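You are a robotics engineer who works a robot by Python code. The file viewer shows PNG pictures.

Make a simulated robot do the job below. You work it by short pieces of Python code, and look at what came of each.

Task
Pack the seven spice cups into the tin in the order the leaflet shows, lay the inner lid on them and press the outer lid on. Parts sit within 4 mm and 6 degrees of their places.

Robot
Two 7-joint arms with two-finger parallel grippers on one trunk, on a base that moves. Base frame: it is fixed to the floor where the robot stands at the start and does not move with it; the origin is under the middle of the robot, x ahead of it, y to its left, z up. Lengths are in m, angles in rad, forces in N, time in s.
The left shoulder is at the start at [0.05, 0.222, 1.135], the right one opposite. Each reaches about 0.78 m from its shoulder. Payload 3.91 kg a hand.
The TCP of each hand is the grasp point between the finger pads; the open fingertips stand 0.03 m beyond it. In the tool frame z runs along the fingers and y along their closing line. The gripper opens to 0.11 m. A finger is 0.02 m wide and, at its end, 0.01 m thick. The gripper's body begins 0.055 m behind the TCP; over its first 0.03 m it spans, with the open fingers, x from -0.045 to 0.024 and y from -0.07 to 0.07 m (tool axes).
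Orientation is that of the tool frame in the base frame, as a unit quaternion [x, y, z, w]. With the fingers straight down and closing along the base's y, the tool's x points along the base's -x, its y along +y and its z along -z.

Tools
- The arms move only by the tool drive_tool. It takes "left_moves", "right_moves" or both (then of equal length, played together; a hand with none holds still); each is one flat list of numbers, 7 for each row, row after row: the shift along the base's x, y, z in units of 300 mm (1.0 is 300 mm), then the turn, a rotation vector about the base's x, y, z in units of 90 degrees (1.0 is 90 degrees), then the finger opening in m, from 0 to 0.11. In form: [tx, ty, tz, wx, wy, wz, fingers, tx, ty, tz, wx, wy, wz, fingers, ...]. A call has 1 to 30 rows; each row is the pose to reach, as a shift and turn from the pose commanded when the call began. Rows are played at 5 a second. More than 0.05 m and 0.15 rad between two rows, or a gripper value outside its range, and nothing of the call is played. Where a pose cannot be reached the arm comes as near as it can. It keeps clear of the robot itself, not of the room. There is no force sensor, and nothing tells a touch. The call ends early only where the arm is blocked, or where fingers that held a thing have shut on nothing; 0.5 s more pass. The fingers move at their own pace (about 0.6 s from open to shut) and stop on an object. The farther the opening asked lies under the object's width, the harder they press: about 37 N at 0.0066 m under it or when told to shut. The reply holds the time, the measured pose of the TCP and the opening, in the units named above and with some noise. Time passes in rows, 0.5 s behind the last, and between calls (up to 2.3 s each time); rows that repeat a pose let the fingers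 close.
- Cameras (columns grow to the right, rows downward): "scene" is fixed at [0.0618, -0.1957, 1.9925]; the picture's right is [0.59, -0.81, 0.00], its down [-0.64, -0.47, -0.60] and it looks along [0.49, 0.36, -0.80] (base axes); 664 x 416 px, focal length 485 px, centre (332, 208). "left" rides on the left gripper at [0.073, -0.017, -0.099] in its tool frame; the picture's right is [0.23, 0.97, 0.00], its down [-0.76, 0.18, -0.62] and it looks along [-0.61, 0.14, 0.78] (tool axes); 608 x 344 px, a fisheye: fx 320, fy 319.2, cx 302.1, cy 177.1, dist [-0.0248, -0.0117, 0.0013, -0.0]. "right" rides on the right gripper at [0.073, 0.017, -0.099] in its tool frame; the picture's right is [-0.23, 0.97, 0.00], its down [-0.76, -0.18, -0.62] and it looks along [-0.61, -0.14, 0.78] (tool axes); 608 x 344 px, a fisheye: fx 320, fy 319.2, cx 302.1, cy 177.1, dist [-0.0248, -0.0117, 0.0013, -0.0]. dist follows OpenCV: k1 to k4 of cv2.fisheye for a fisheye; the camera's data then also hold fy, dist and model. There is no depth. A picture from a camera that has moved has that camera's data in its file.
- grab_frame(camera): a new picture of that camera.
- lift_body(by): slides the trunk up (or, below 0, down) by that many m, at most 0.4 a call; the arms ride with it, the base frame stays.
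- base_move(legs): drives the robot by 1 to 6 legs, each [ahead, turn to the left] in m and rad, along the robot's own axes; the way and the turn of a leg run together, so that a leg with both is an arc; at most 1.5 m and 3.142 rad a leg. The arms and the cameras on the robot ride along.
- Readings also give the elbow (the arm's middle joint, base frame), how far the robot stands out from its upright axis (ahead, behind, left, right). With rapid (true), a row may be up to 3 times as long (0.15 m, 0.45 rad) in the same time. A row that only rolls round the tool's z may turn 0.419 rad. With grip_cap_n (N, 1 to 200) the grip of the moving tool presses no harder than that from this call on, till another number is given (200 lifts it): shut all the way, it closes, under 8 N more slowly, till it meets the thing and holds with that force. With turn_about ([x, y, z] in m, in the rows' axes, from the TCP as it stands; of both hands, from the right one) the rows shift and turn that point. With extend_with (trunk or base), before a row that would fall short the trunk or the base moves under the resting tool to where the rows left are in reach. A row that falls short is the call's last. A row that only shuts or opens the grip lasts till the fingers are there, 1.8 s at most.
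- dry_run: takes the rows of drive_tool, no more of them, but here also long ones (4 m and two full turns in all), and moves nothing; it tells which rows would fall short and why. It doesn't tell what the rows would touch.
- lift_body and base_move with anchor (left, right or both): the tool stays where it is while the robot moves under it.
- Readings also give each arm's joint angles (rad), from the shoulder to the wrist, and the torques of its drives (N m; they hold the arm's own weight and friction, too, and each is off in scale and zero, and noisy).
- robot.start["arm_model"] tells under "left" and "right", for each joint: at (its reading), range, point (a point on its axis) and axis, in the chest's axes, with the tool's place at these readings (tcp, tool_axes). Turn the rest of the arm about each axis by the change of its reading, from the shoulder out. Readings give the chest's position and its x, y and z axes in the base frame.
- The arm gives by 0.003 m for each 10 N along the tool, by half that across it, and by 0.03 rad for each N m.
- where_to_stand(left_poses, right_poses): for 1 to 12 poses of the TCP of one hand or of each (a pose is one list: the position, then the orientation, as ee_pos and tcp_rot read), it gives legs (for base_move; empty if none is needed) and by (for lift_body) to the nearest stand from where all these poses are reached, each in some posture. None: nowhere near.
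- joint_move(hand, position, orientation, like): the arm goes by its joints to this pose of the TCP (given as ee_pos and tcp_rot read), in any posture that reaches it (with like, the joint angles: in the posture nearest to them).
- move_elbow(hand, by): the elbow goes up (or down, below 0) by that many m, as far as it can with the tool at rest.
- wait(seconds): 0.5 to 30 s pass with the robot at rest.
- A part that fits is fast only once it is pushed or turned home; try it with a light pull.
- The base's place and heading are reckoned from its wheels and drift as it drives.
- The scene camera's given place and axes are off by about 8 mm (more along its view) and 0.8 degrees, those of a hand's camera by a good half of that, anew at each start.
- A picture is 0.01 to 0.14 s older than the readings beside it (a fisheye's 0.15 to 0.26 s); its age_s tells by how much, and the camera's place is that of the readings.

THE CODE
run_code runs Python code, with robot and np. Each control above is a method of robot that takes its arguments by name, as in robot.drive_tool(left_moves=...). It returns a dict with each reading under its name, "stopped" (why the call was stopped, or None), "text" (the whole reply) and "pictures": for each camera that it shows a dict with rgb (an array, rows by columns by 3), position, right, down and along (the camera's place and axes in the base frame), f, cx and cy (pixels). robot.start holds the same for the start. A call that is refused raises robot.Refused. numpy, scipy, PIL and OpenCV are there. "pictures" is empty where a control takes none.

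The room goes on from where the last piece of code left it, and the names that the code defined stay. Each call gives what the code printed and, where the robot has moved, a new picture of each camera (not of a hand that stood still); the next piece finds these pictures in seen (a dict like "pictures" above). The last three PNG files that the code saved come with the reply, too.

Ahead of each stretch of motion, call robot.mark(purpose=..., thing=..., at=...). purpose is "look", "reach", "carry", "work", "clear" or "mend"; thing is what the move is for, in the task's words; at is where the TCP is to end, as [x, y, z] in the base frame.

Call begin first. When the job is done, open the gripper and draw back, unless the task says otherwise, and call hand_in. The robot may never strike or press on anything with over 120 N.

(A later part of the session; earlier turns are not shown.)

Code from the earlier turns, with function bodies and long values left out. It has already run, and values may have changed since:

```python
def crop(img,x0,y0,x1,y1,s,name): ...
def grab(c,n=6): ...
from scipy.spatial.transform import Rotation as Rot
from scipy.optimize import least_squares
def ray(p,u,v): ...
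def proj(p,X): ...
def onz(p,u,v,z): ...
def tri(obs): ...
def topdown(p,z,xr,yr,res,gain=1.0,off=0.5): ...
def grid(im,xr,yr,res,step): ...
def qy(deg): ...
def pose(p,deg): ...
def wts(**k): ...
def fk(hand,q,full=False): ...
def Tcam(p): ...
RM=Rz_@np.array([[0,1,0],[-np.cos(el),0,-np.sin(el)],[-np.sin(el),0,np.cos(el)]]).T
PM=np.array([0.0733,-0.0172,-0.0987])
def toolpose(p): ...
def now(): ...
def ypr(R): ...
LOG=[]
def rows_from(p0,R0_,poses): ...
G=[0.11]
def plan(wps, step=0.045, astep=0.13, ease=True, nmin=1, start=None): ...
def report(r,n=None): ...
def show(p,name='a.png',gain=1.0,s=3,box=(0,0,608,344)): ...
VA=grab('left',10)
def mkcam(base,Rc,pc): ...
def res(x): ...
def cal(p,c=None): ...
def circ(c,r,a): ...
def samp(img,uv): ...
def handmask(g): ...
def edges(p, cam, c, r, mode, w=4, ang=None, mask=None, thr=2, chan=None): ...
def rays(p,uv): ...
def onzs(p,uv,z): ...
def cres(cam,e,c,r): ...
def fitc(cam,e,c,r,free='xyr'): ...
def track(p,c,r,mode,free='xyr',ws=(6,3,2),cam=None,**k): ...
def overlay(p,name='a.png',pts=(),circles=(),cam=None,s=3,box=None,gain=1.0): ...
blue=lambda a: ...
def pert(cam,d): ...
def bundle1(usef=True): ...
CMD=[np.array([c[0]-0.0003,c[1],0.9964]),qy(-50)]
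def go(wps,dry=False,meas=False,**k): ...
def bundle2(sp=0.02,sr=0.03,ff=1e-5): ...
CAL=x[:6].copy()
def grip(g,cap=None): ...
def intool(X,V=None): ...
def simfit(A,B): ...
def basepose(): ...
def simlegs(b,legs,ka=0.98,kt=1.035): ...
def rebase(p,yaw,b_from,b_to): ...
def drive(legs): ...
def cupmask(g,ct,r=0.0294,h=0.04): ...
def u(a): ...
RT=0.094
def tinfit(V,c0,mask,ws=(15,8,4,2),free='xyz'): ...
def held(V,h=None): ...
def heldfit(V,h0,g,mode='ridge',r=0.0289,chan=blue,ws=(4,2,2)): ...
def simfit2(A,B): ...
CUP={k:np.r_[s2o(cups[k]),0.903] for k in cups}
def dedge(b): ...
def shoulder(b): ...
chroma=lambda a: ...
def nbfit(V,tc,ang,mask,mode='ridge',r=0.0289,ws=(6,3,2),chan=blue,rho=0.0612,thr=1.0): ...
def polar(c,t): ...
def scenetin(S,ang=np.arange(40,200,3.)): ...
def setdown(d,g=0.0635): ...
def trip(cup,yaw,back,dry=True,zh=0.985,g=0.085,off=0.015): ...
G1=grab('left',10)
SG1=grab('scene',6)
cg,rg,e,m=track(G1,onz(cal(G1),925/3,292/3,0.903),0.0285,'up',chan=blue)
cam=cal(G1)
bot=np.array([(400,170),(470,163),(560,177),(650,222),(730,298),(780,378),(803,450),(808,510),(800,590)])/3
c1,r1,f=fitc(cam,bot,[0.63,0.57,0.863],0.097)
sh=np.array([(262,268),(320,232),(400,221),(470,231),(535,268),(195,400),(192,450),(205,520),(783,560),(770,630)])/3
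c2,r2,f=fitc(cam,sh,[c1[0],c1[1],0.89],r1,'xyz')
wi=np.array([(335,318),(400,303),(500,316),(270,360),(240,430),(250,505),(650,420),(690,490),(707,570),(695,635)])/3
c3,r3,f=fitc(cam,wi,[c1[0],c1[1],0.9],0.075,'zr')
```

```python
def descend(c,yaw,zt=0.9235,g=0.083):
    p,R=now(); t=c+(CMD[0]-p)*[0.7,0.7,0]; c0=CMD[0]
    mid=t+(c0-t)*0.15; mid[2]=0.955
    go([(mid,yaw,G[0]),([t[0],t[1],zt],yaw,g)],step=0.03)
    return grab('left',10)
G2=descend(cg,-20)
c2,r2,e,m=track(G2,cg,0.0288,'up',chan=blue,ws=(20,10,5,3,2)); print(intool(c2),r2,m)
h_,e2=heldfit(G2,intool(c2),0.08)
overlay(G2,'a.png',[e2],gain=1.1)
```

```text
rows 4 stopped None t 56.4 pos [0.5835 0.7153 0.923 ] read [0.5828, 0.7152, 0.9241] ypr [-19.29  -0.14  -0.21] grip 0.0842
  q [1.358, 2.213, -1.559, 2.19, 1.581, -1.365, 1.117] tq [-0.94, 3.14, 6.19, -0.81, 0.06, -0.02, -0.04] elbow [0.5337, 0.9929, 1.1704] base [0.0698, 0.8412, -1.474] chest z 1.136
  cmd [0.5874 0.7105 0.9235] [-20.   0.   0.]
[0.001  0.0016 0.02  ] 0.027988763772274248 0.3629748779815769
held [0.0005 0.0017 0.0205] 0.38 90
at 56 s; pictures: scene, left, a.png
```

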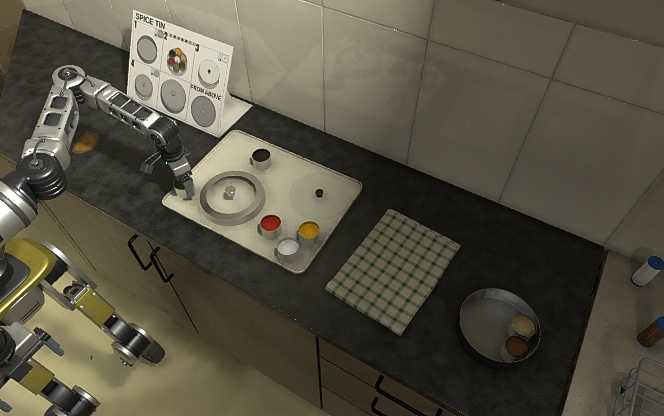

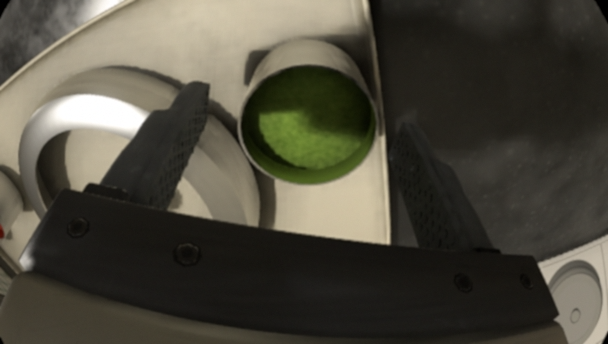

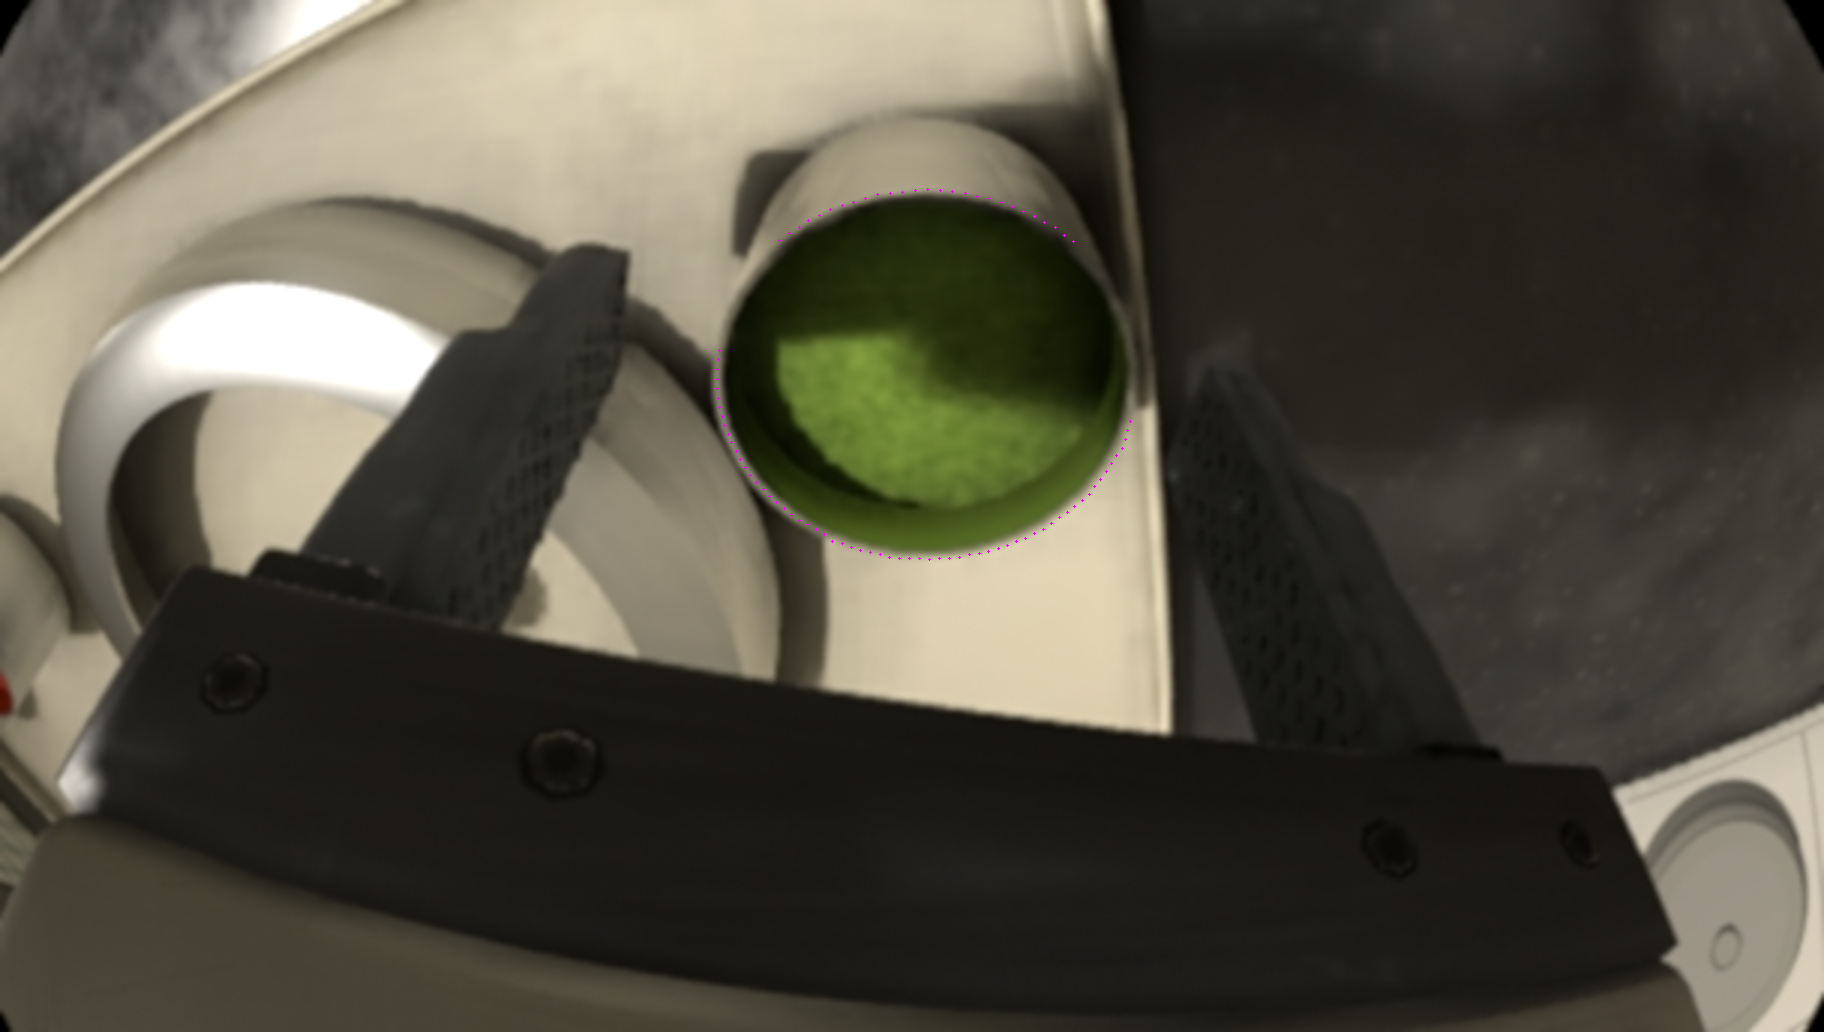

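```python
def legto(y,xl=lambda y:0.130-0.0805*(y-0.085),hd=np.radians(-85.4)):
    b0=basepose(); L=-(y-b0[1])/abs(np.sin(hd))
    s=least_squares(lambda t:(lambda b:[(b[0]-xl(b[1]))/0.005,(b[2]-hd)/0.012])(simlegs(b0,[[L,t[0]]],ka=1.0)),[0.001])
    return [[float(L),float(s.x[0])]]
def carry(target,yaw,ybase=0.075,zc=1.0,via=None):
    legs=legto(ybase); b0=basepose(); b1=simlegs(b0,legs,ka=1.0); print(legs,b1)
    p_,y_=rebase([target[0],target[1],zc],yaw,b1,b0); c0=CMD[0].copy(); y0=ypr(CMD[1])[0]
    W=[([c0[0],c0[1],zc-0.03],y0,0)]
    L=np.linalg.norm((p_-c0)[:2])
    if L>0.1: f=0.05/L; q=c0+(p_-c0)*f; W.append(([q[0],q[1],zc],y0+(y_-y0)*f,0))
    if via is not None: W.append(([via[0],via[1],zc],(y0+y_)/2,0))
    go(W+[(p_,y_,0)]); drive(legs)
    return grab('left',10)
r=grip(0,20); assert 0.055<r['left_grip_width']<0.061
TIN=np.array([0.697,-0.237,0.9105]); al=-175.2
robot.mark(purpose='carry',thing='green spice cup',at=[0.636,-0.242,0.923])
T1=carry(TIN+0.055*u(al-5),al+167.5)
HC=np.array([0.0005,0.0003,0.0205]); HC,e2=heldfit(T1,HC,0.058); mk=cupmask(0.058,HC)
ct,e=tinfit(T1,TIN,mk,ws=(25,12,5,2)); print(polar(held(T1),ct))
overlay(T1,'a.png',[e,e2],gain=1.5)
```

```text
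rows 1 stopped None t 58.0 pos [0.5835 0.7156 0.9232] read [0.5828, 0.7154, 0.9243] ypr [-19.29  -0.15  -0.23] grip 0.0586
  q [1.37, 2.215, -1.559, 2.192, 1.581, -1.375, 1.117] tq [-0.33, 3.15, 6.12, -0.33, 0.13, -0.1, -0.05] elbow [0.5279, 0.9938, 1.1711] base [0.0698, 0.8412, -1.474] chest z 1.1358
[[0.7686759988199647, 0.0]] [ 0.1441  0.0761 -1.474 ]
rows 8 stopped None t 60.0 pos [0.5663 0.5326 0.9999] read [0.5652, 0.532, 0.9996] ypr [-7.25 -0.29  0.03] grip 0.0586
  q [1.312, 1.55, -1.131, 1.819, 1.606, -1.749, 1.621] tq [6.9, 4.05, 7.01, -0.16, 0.05, 0.08, -0.07] elbow [0.5962, 0.8131, 1.1369] base [0.0698, 0.8412, -1.474] chest z 1.1366
  cmd [0.5677 0.5283 1.    ] [-7.7  0.   0. ]
rows None stopped None t 64.0 pos [ 0.6469 -0.2243  1.0008] read [0.6474, -0.2237, 1.0002] ypr [-6.49 -0.24  0.  ] grip 0.0586
  q [1.312, 1.552, -1.133, 1.82, 1.606, -1.747, 1.62] tq [6.6, 3.77, 6.95, -0.38, 0.04, 0.03, -0.03] elbow [0.6703, 0.0612, 1.1397] base [0.1468, 0.0757, -1.463] chest z 1.1367
  cmd [ 0.6484 -0.2287  1.    ] [-6.94  0.    0.  ] out [0.433, 0.293, 0.574, 0.437]
held [-0.0007  0.0001  0.0196] 0.11 88
tin [ 0.7106 -0.2411  0.913 ] 0.094 0.1 117
(0.0651, 165.0, 0.0683)
at 64 s; pictures: scene, right, left, a.png
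```

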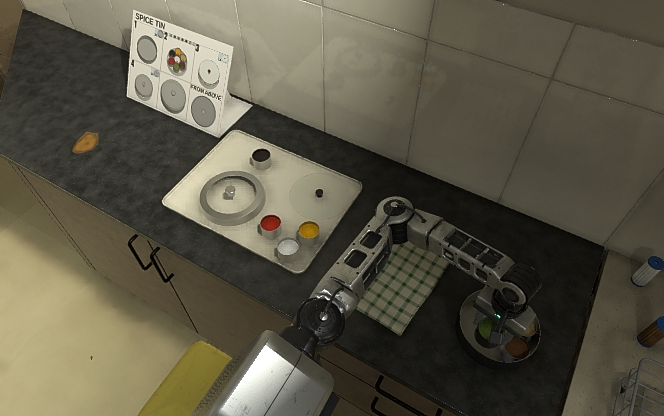

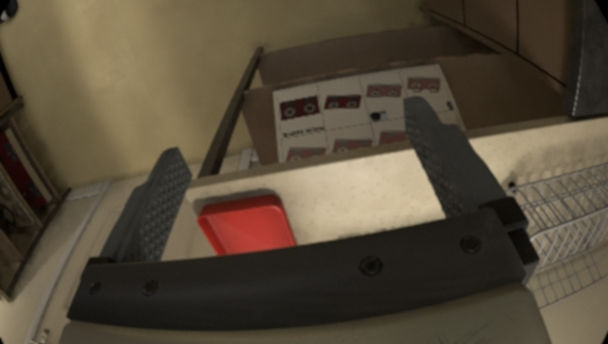

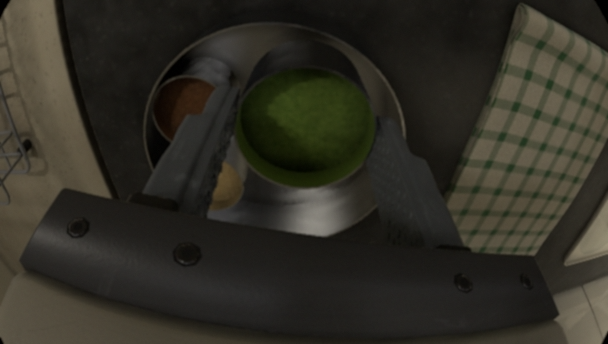

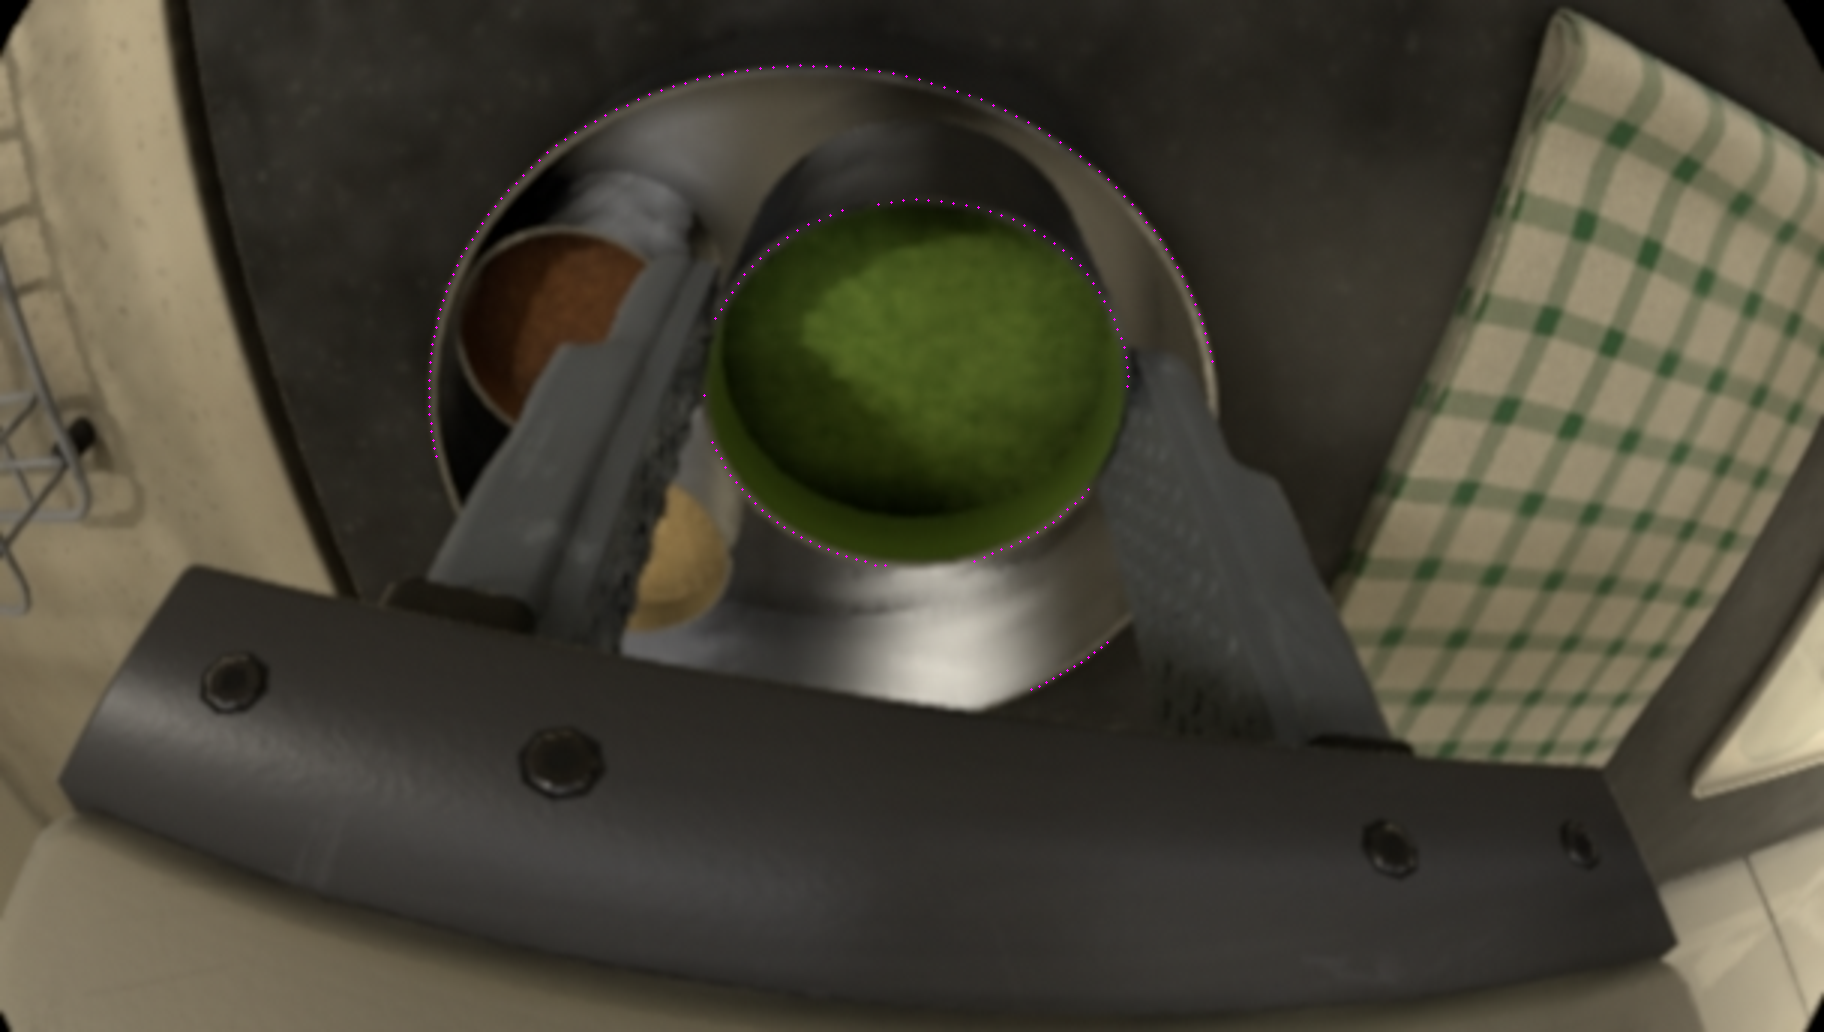

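```python
cn,en=nbfit(T1,ct,-115,mk); cn2,en2=nbfit(T1,ct,-55,mk)
al=polar(cn,ct)[1]-60
d=ct+0.053*u(al-9)-held(T1); t=CMD[0]+d
go([([t[0],t[1],0.978],al+167,0),([t[0],t[1],0.947],al+167,0)],step=0.025)
T2=grab('left',10); ct2,e=tinfit(T2,ct,mk); print(polar(held(T2),ct2)); cn,en=nbfit(T2,ct2,al+60,mk); h_,e2=heldfit(T2,HC,0.058)
overlay(T2,'a.png',[e,en,e2],gain=1.8)
```

```text
nb (0.0629, -114.3, -0.0078) 0.1 78
  nb (0.0618, -54.3, -0.0078) 0.22 44
rows 4 stopped None t 65.1 pos [ 0.6564 -0.2379  0.9458] read [0.6565, -0.2372, 0.946] ypr [-6.94 -0.27  0.04] grip 0.0586
  q [1.211, 1.518, -1.197, 1.758, 1.552, -1.59, 1.578] tq [6.84, 4.13, 7.01, -0.31, 0.02, 0.04, 0.02] elbow [0.6722, 0.05, 1.1342] base [0.1467, 0.0761, -1.463] chest z 1.1372
  cmd [ 0.6583 -0.2425  0.947 ] [-7.3  0.   0. ]
tin [ 0.7109 -0.2358  0.906 ] 0.094 0.1 109
(0.0537, -177.8, 0.0202)
  nb (0.0632, -114.1, -0.0078) 0.1 70
held [-0.0007  0.0002  0.0196] 0.13 76
at 65 s; pictures: scene, left, a.png
```

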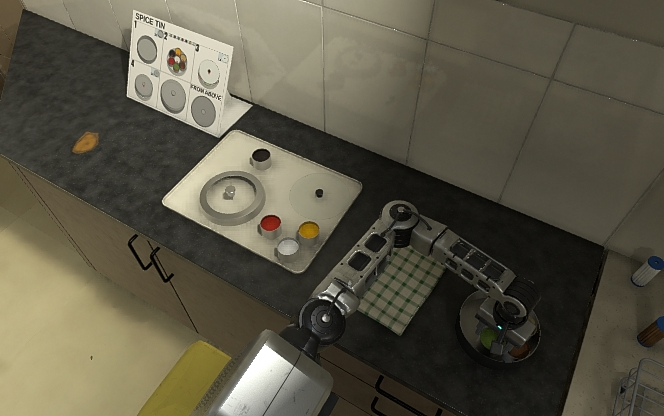

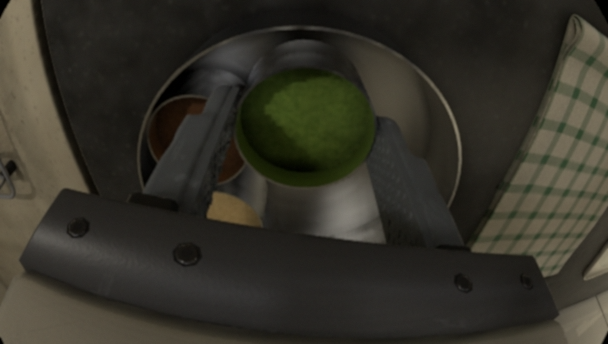

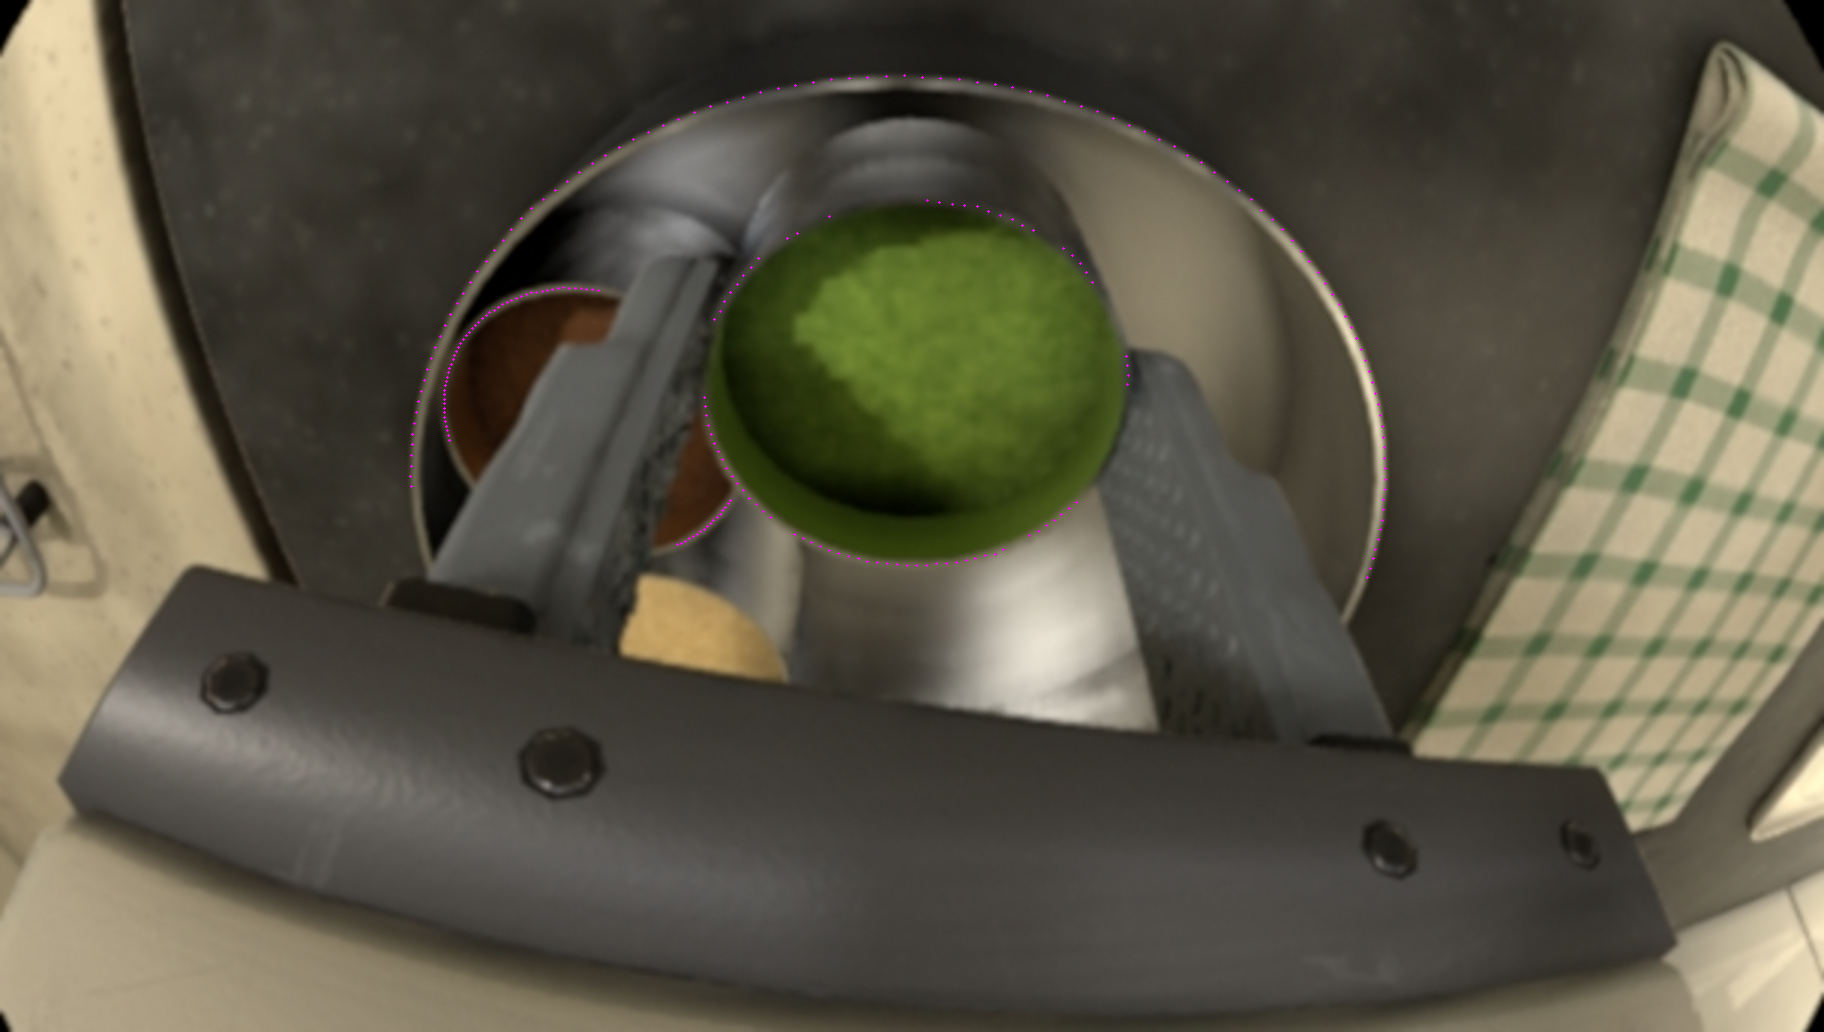

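```python
T2b=grab('left',10); ct2b,e=tinfit(T2b,ct2,mk); print(polar(held(T2b),ct2b),T2b['position']-T2['position'])
P1=dict(seen['left']);P1['rgb']=P1['rgb'].astype(float); c_,e=tinfit(P1,ct2,mk); print(polar(held(P1),c_))
# does a tilt of the camera explain it?
def tiltfit(V,c,e):
    s=least_squares(lambda x:cres(pert(cal(V),np.r_[0,0,0,x[3],x[4],0]),e,x[:3],RT),np.r_[c,0,0],x_scale=0.001); print(s.x,np.std(s.fun))
tiltfit(T2b,ct2b,e)
```

```text
tin [ 0.7109 -0.2358  0.906 ] 0.094 0.1 109
(0.0537, -177.8, 0.0202) [0. 0. 0.]
tin [ 0.7109 -0.2358  0.906 ] 0.094 0.1 109
(0.0537, -177.8, 0.0202)
[ 0.7108 -0.2349  0.9061  0.0057  0.0006] 0.1295929218896074
at 65 s; pictures: none, as the robot has not moved
```

```python
al=-174.2
d=ct2+0.0605*u(al-0.7)-held(T2); d[2]=-0.021; print(d)
go([(CMD[0]+d*[0.8,0.8,0.5],al+167.5,0),(CMD[0]+d,al+167.5,0)],nmin=3)
T3=grab('left',10); ct3,e=tinfit(T3,ct2,mk); print(polar(held(T3),ct3)); cn,en=nbfit(T3,ct3,al+60,mk); h_,e2=heldfit(T3,HC,0.058)
overlay(T3,'a.png',[e,en,e2],gain=1.8)
```

```text
[-0.0066 -0.0034 -0.021 ]
rows 3 stopped None t 66.0 pos [ 0.6498 -0.2392  0.9261] read [0.6503, -0.2392, 0.9272] ypr [-6.39 -0.16 -0.01] grip 0.0586
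  q [1.173, 1.504, -1.222, 1.766, 1.532, -1.531, 1.609] tq [6.89, 5.42, 7.15, -0.1, 0.06, 0.05, -0.03] elbow [0.6707, 0.0462, 1.1311] base [0.1467, 0.0761, -1.463] chest z 1.1372
  cmd [ 0.6517 -0.2458  0.926 ] [-6.7  0.   0. ]
tin [ 0.7107 -0.2337  0.9091] 0.094 0.2 86
(0.0604, -174.8, -0.0026)
  nb (0.0632, -113.8, -0.0078) 0.09 55
held [-0.0007  0.0002  0.0196] 0.11 95
at 66 s; pictures: scene, left, a.png
```

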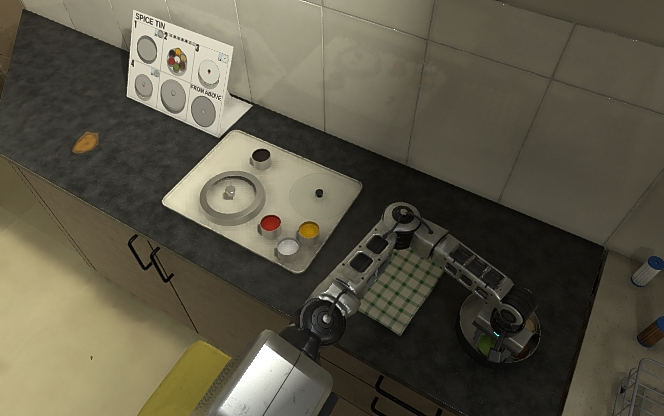

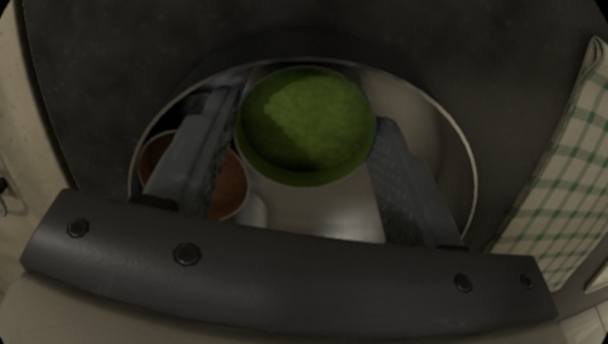

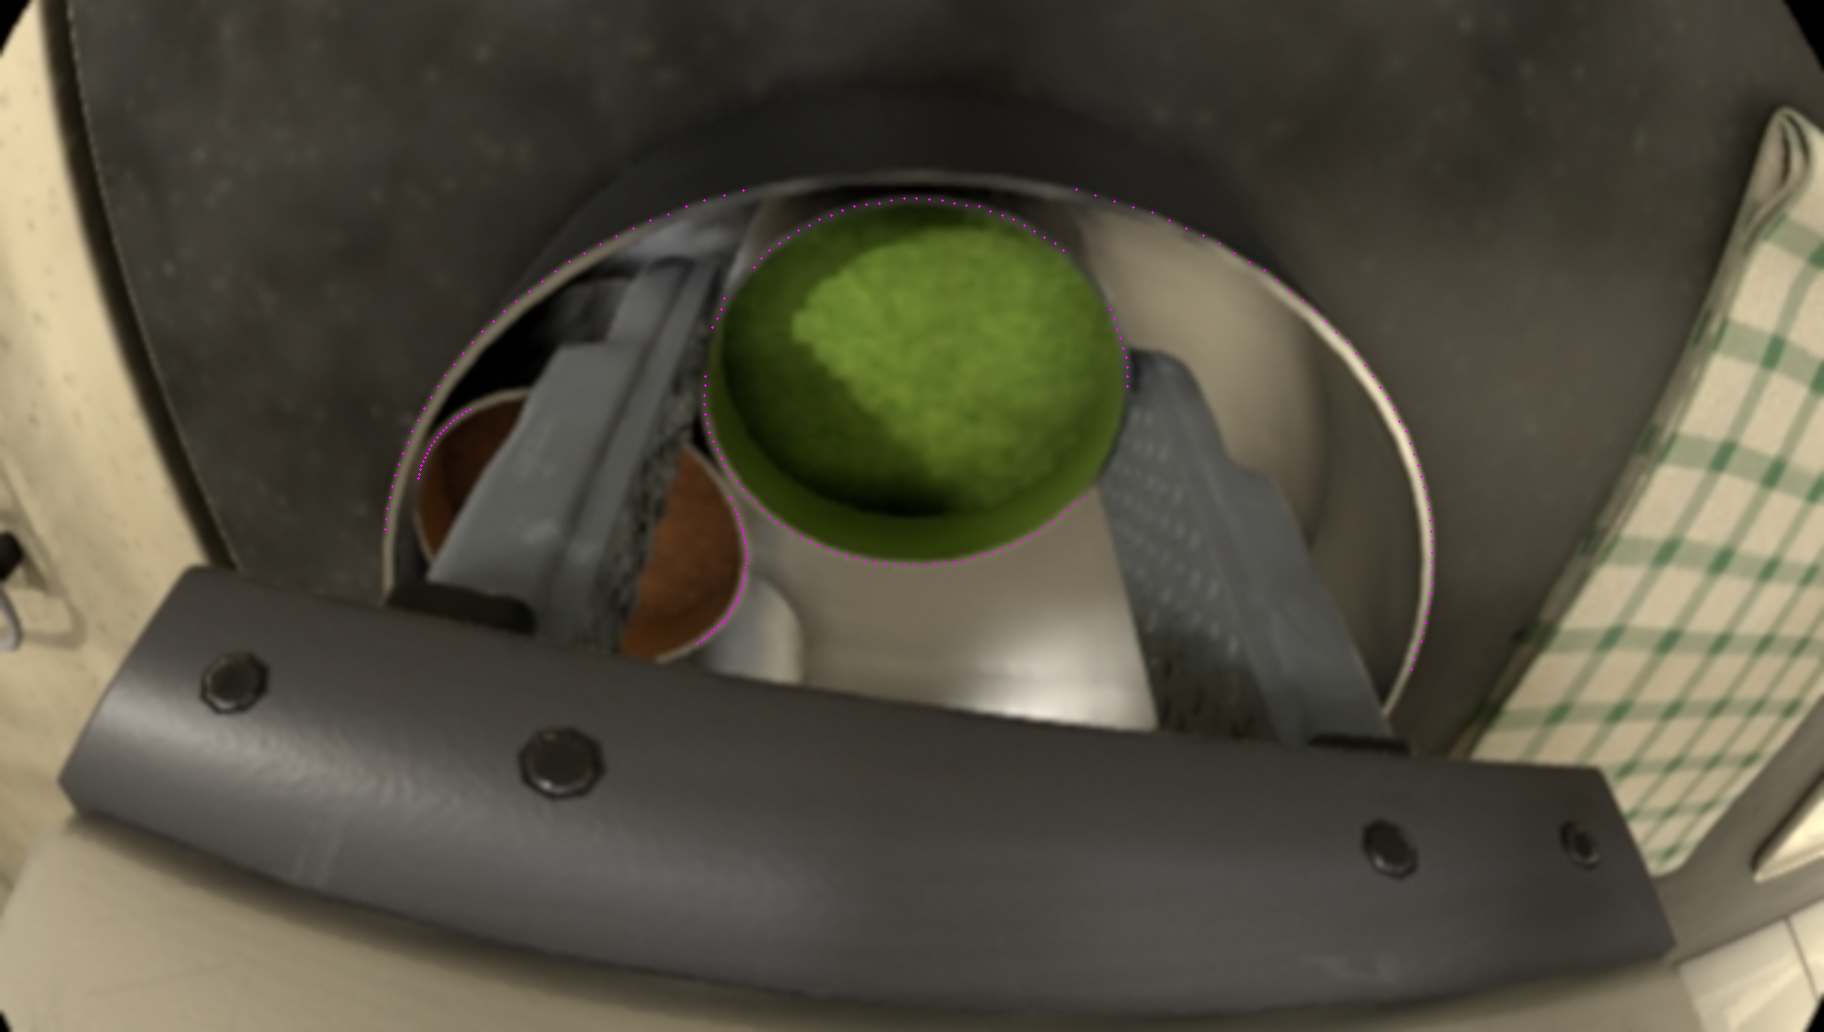

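```python
d=ct3+0.0615*u(-174.0)-held(T3); d[2]=-0.0045; print(d)
def setdown(d,g=0.0635):
    d=np.array(d,float); rows=list(d/0.3*[1,1,0.6])+[0,0,0,0]+list(d/0.3)+[0,0,0,0]+list(d/0.3)+[0,0,0,g]
    r=robot.drive_tool(left_moves=[float(a) for a in rows]); G[0]=g; CMD[0]=CMD[0]+d; report(r,3); return r
setdown(d)
T4=grab('left',10); mk=cupmask(0.0635,HC); ct4,e=tinfit(T4,ct3,mk); h_,e2=heldfit(T4,HC,0.058); print(polar(held(T4,h_),ct4)); cn,en=nbfit(T4,ct4,al+60,mk)
overlay(T4,'a.png',[e,en,e2],gain=1.8)
DR=np.array([0.006,0.001,0]); CUP['red']=np.array([0.613,0.3952,0.903])+[0.003,0.006,0]
for yaw in (-66.5,113.5):
  for back in (0.3,0.35,0.4,0.45,0.5): trip(CUP['red'],yaw,back)
```

```text
[-0.001  -0.0009 -0.0045]
rows 3 stopped None t 66.9 pos [ 0.6481 -0.2412  0.9201] read [0.6494, -0.2405, 0.92] ypr [-6.35 -0.16  0.13] grip 0.0634
  q [1.162, 1.501, -1.227, 1.766, 1.527, -1.515, 1.613] tq [6.86, 4.76, 6.75, -0.22, 0.07, 0.01, -0.01] elbow [0.671, 0.0452, 1.1274] base [0.1467, 0.0761, -1.463] chest z 1.1372
tin [ 0.7099 -0.2351  0.9096] 0.094 0.1 69
held [-0.0009  0.0004  0.0185] 0.11 98
(0.0612, -174.6, -0.008)
  nb (0.0634, -114.0, -0.0078) 0.1 39
0.3: 17 left hand would fall short: row 11, 12, 13, 14, 15, 16, 17 (row 11: joint 2, 6 at its end (1 is at the shoulder); short by 0.009 m and 0.017 rad; another posture of the arm reaches the last pose; with extend_with the robot looks for a place from which the rows are in reach)
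0.35: 15 left hand would fall short: row 12, 13, 14, 15 (row 12: joint 2, 6 at its end (1 is at the shoulder); short by 0.012 m and 0.105 rad; another posture of the arm reaches the last pose; with extend_with the robot looks for a place from which the rows are in reach)
0.4: 13 every row is in reach
0.45: 12 every row is in reach
0.5: 12 every row is in reach
0.3: 19 left hand would fall short: row 16, 17, 18, 19 (row 16: joint 2, 6 at its end (1 is at the shoulder); short by 0.018 m and 0.122 rad; another posture of the arm reaches the last pose; with extend_with the robot looks for a place from which the rows are in reach)
0.35: 19 left hand would fall short: row 17, 18, 19 (row 17: joint 2, 7 at its end (1 is at the shoulder); short by 0.015 m and 0.122 rad; another posture of the arm reaches the last pose; with extend_with the robot looks for a place from which the rows are in reach)
0.4: 19 left hand would fall short: row 17 (row 17: joint 2, 7 at its end (1 is at the shoulder); short by 0.005 m and 0.035 rad; another posture of the arm reaches the last pose; with extend_with the robot looks for a place from which the rows are in reach)
0.45: 19 every row is in reach
0.5: 19 every row is in reach
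at 67 s; pictures: scene, left, a.png
```

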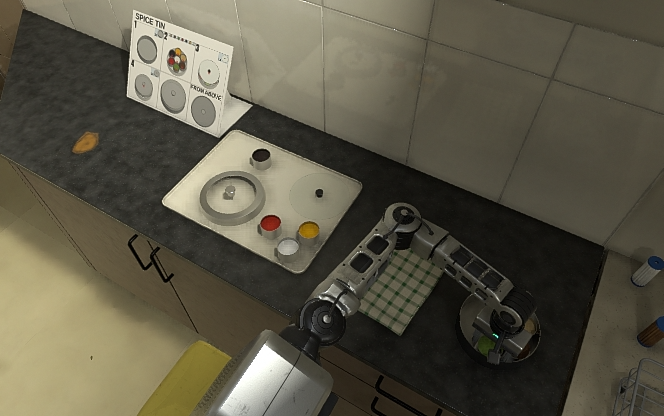

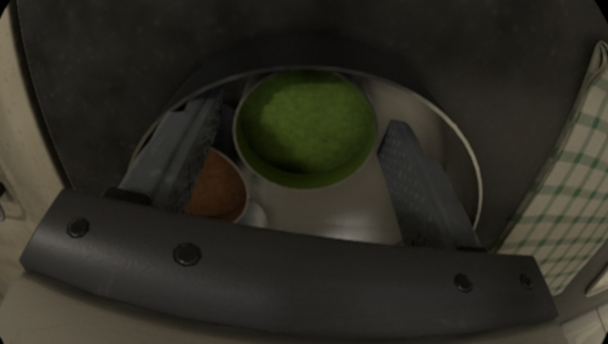

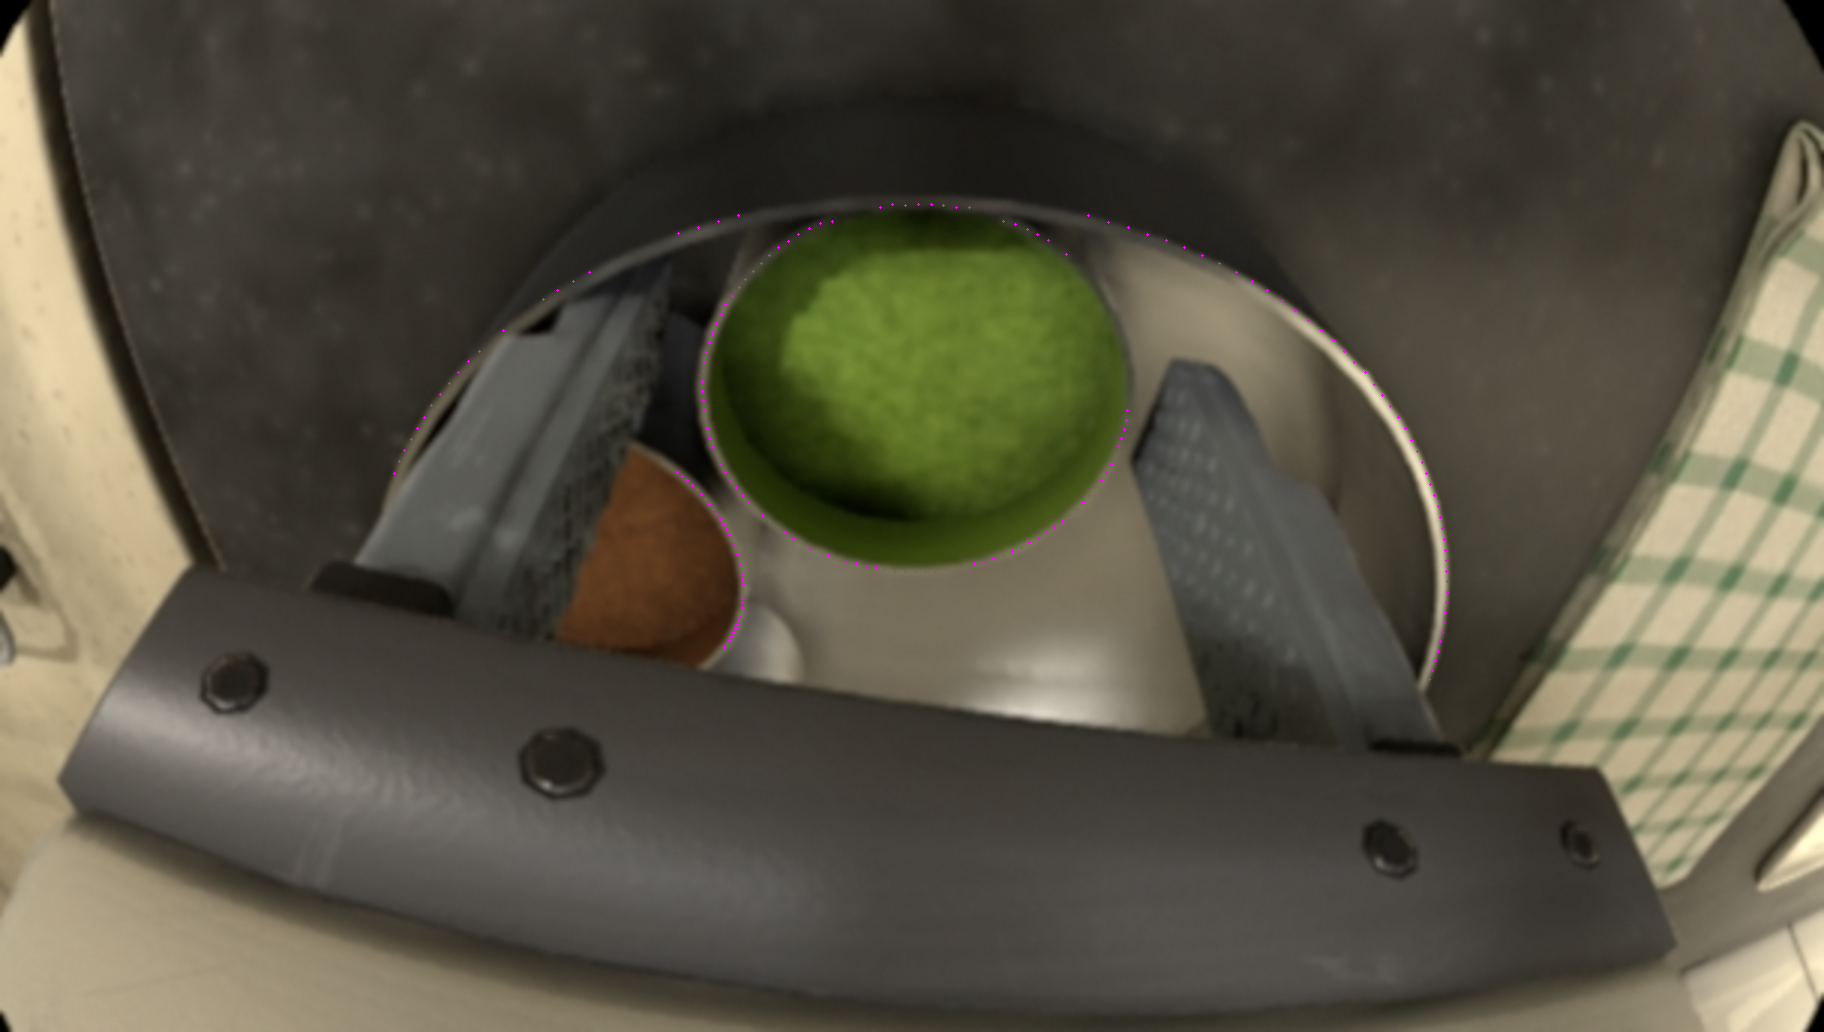

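```python
T5=grab('left',10); show(T5,gain=1.8); print(np.abs(T5['rgb']-T4['rgb']).mean(),T5['age_s'],T4['age_s'])
TCc=mkcam(VA,Rot.from_rotvec(CAL[3:6]).as_matrix()@RM,PM+CAL[:3])
for g in (0.0635,0.068,0.073): print(g,proj(TCc,[0.0095,g/2+0.0003,0.03])*3)
print(LOG[-1]['text'])
```

```text
0.5110806176050591 0.242 0.242
0.0635 [1145.2707  350.9837]
0.068 [1159.2813  354.3947]
0.073 [1174.6496  358.1812]
time: 66.9
left_ee_pos: [0.6494, -0.2405, 0.92]
left_tcp_rot: [0.055, 0.999, 0.001, 0.001]
left_grip_width: 0.0634
left_joint angles: [1.162, 1.501, -1.227, 1.766, 1.527, -1.515, 1.613]
left_joint torques: [6.86, 4.76, 6.75, -0.22, 0.07, 0.01, -0.01]
left_elbow: [0.671, 0.0452, 1.1274]
right_ee_pos: [0.0768, -0.3194, 1.1039]
right_tcp_rot: [0.668, 0.744, 0.0, 0.001]
right_grip_width: 0.1099
right_joint angles: [1.834, 0.6, -1.36, 1.836, -1.255, 1.852, -1.836]
right_joint torques: [11.76, -1.12, 5.05, -1.89, 0.03, 0.07, -0.24]
right_elbow: [-0.1928, -0.2588, 1.209]
left joints allow a turn about the tool's z of: [4.538, -1.396]
trunk travel left (down, up): [-0.379, 0.103]
robot x, y, heading: [0.1467, 0.0761, -1.463]
stands out: [0.433, 0.293, 0.573, 0.437]
chest position: [0.1484, 0.0799, 1.1372]
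chest axes: [[0.109, -0.994, 0.0], [0.994, 0.109, 0.0], [0.0, 0.0, 1.0]]
at 67 s; pictures: a.png
```

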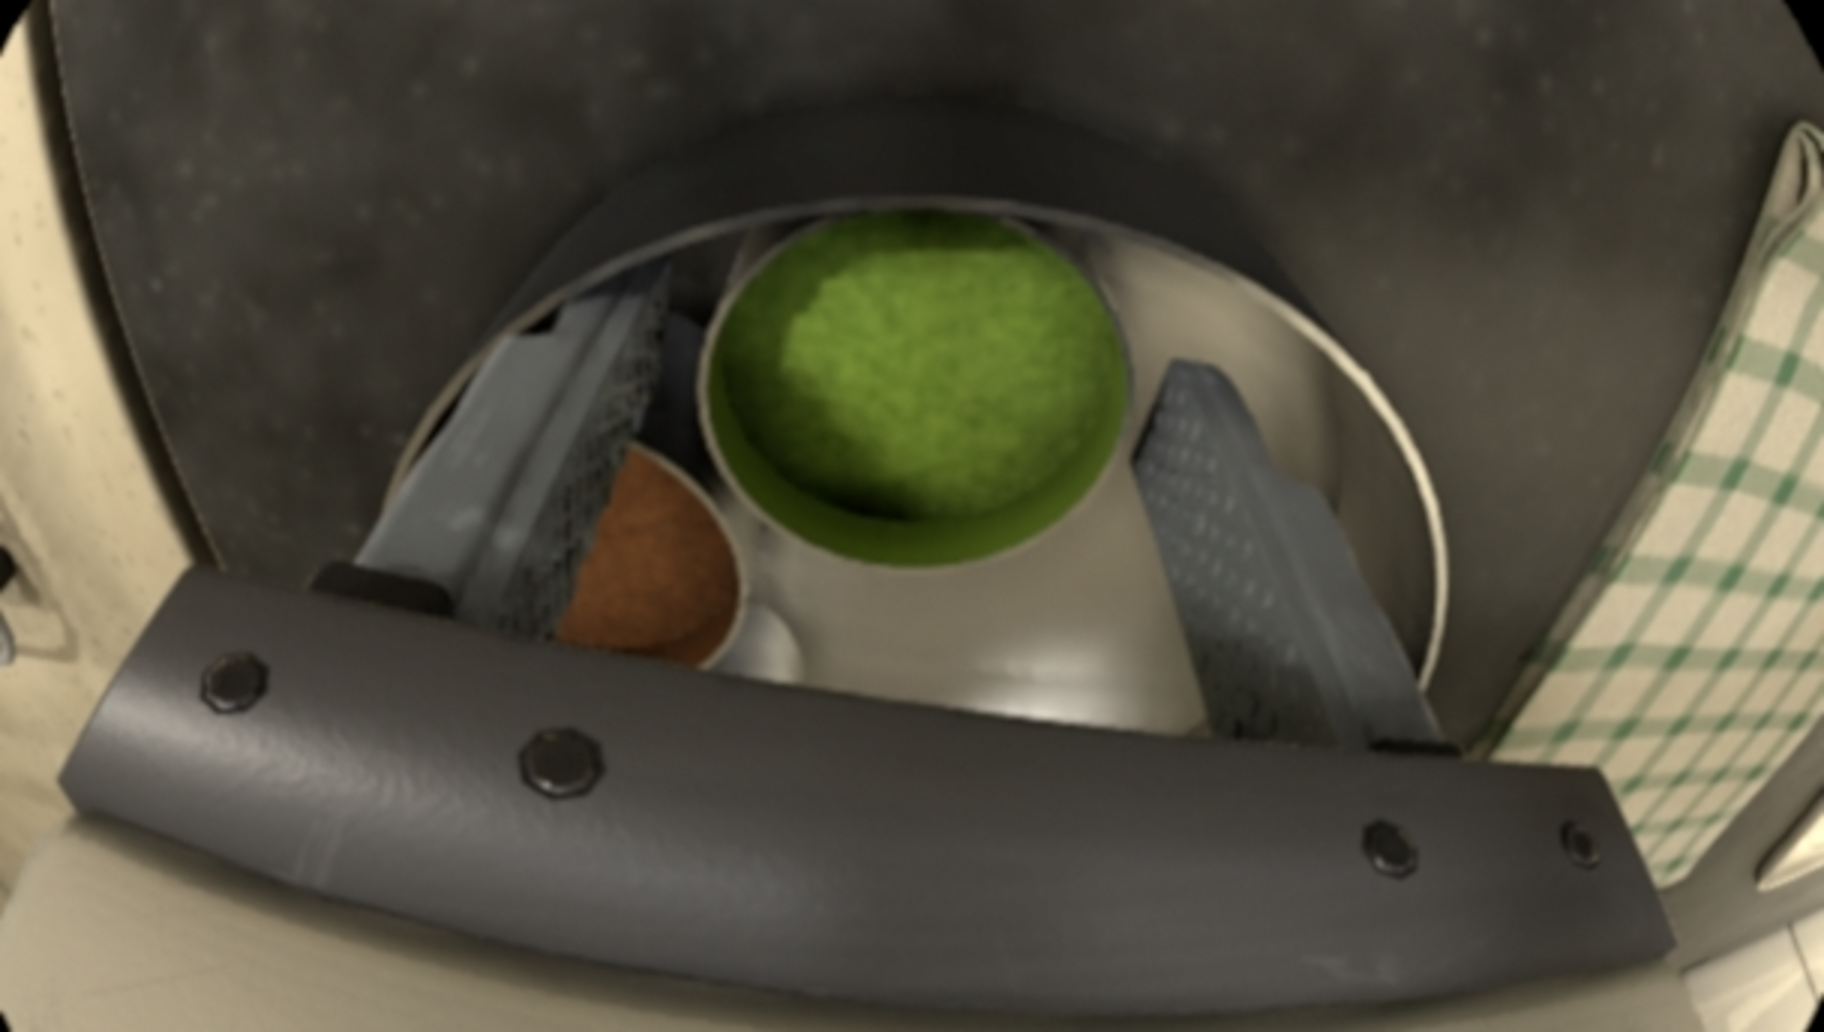

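```python
def go(wps,dry=False,hold=0,**k):
    kw={a:k.pop(a) for a in ['grip_cap_n'] if a in k}
    rows,g=plan(wps,start=(CMD[0],CMD[1]),**k); rows=rows+rows[-7:]*hold
    t=robot.dry_run(left_moves=rows)['text']
    if dry or 'every row is in reach' not in t:
        print(len(rows)//7,t[:150])
        if dry: return None
        raise RuntimeError('not in reach')
    r=robot.drive_tool(left_moves=rows,**kw); G[0]=g
    CMD[0]=CMD[0]+np.array(rows[-7:-4])*0.3; CMD[1]=Rot.from_rotvec(np.array(rows[-4:-1])*np.pi/2)*CMD[1]
    report(r,len(rows)//7); print('  cmd',CMD[0],ypr(CMD[1]).round(2))
    if r['stopped']: CMD[:]=now(); raise RuntimeError(r['stopped'])
    return r
robot.mark(purpose='reach',thing='red spice cup',at=[0.616,0.401,0.923])
trip(CUP['red'],-60,0.47,dry=False)
G1=grab('left',10); SG1=grab('scene',6); print(scenetin(SG1)); crop(SG1['rgb']*1.5,440,265,570,385,8,'b.png')
cg,rg,e,m=track(G1,CUP['red'],0.0285,'up',chan=blue,ws=(20,10,5,2)); print(cg,rg,m)
overlay(G1,'a.png',[e])
```

```text
rows 10 stopped None t 69.4 pos [ 0.6575 -0.0481  0.9855] read [0.6584, -0.0477, 0.9849] ypr [-59.83  -0.35  -0.18] grip 0.0845
  q [1.326, 2.22, -1.311, 2.194, 1.73, -1.531, 0.408] tq [-1.1, 2.56, 6.1, -1.74, 0.08, -0.12, 0.02] elbow [0.6031, 0.2397, 1.1816] base [0.1467, 0.0761, -1.463] chest z 1.1371
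  cmd [ 0.6591 -0.0531  0.985 ] [-60.   0.   0.]
rows None stopped None t 72.3 pos [0.6067 0.4195 0.9863] read [0.606, 0.4206, 0.9857] ypr [-59.11  -0.17  -0.31] grip 0.0845
  q [1.326, 2.22, -1.309, 2.194, 1.73, -1.531, 0.412] tq [-1.15, 2.81, 6.14, -1.53, 0.07, -0.1, 0.01] elbow [0.5511, 0.7063, 1.1816] base [0.092, 0.5405, -1.456] chest z 1.1362
  cmd [0.6083 0.4145 0.985 ] [-59.28   0.     0.  ] out [0.433, 0.293, 0.554, 0.437]
(array([ 0.6837, -0.2331,  0.905 ]), np.float64(0.1), 54)
[0.6234 0.4042 0.903 ] 0.028263623988932472 0.09880605507496666
at 72 s; pictures: scene, right, left, b.png, a.png
```

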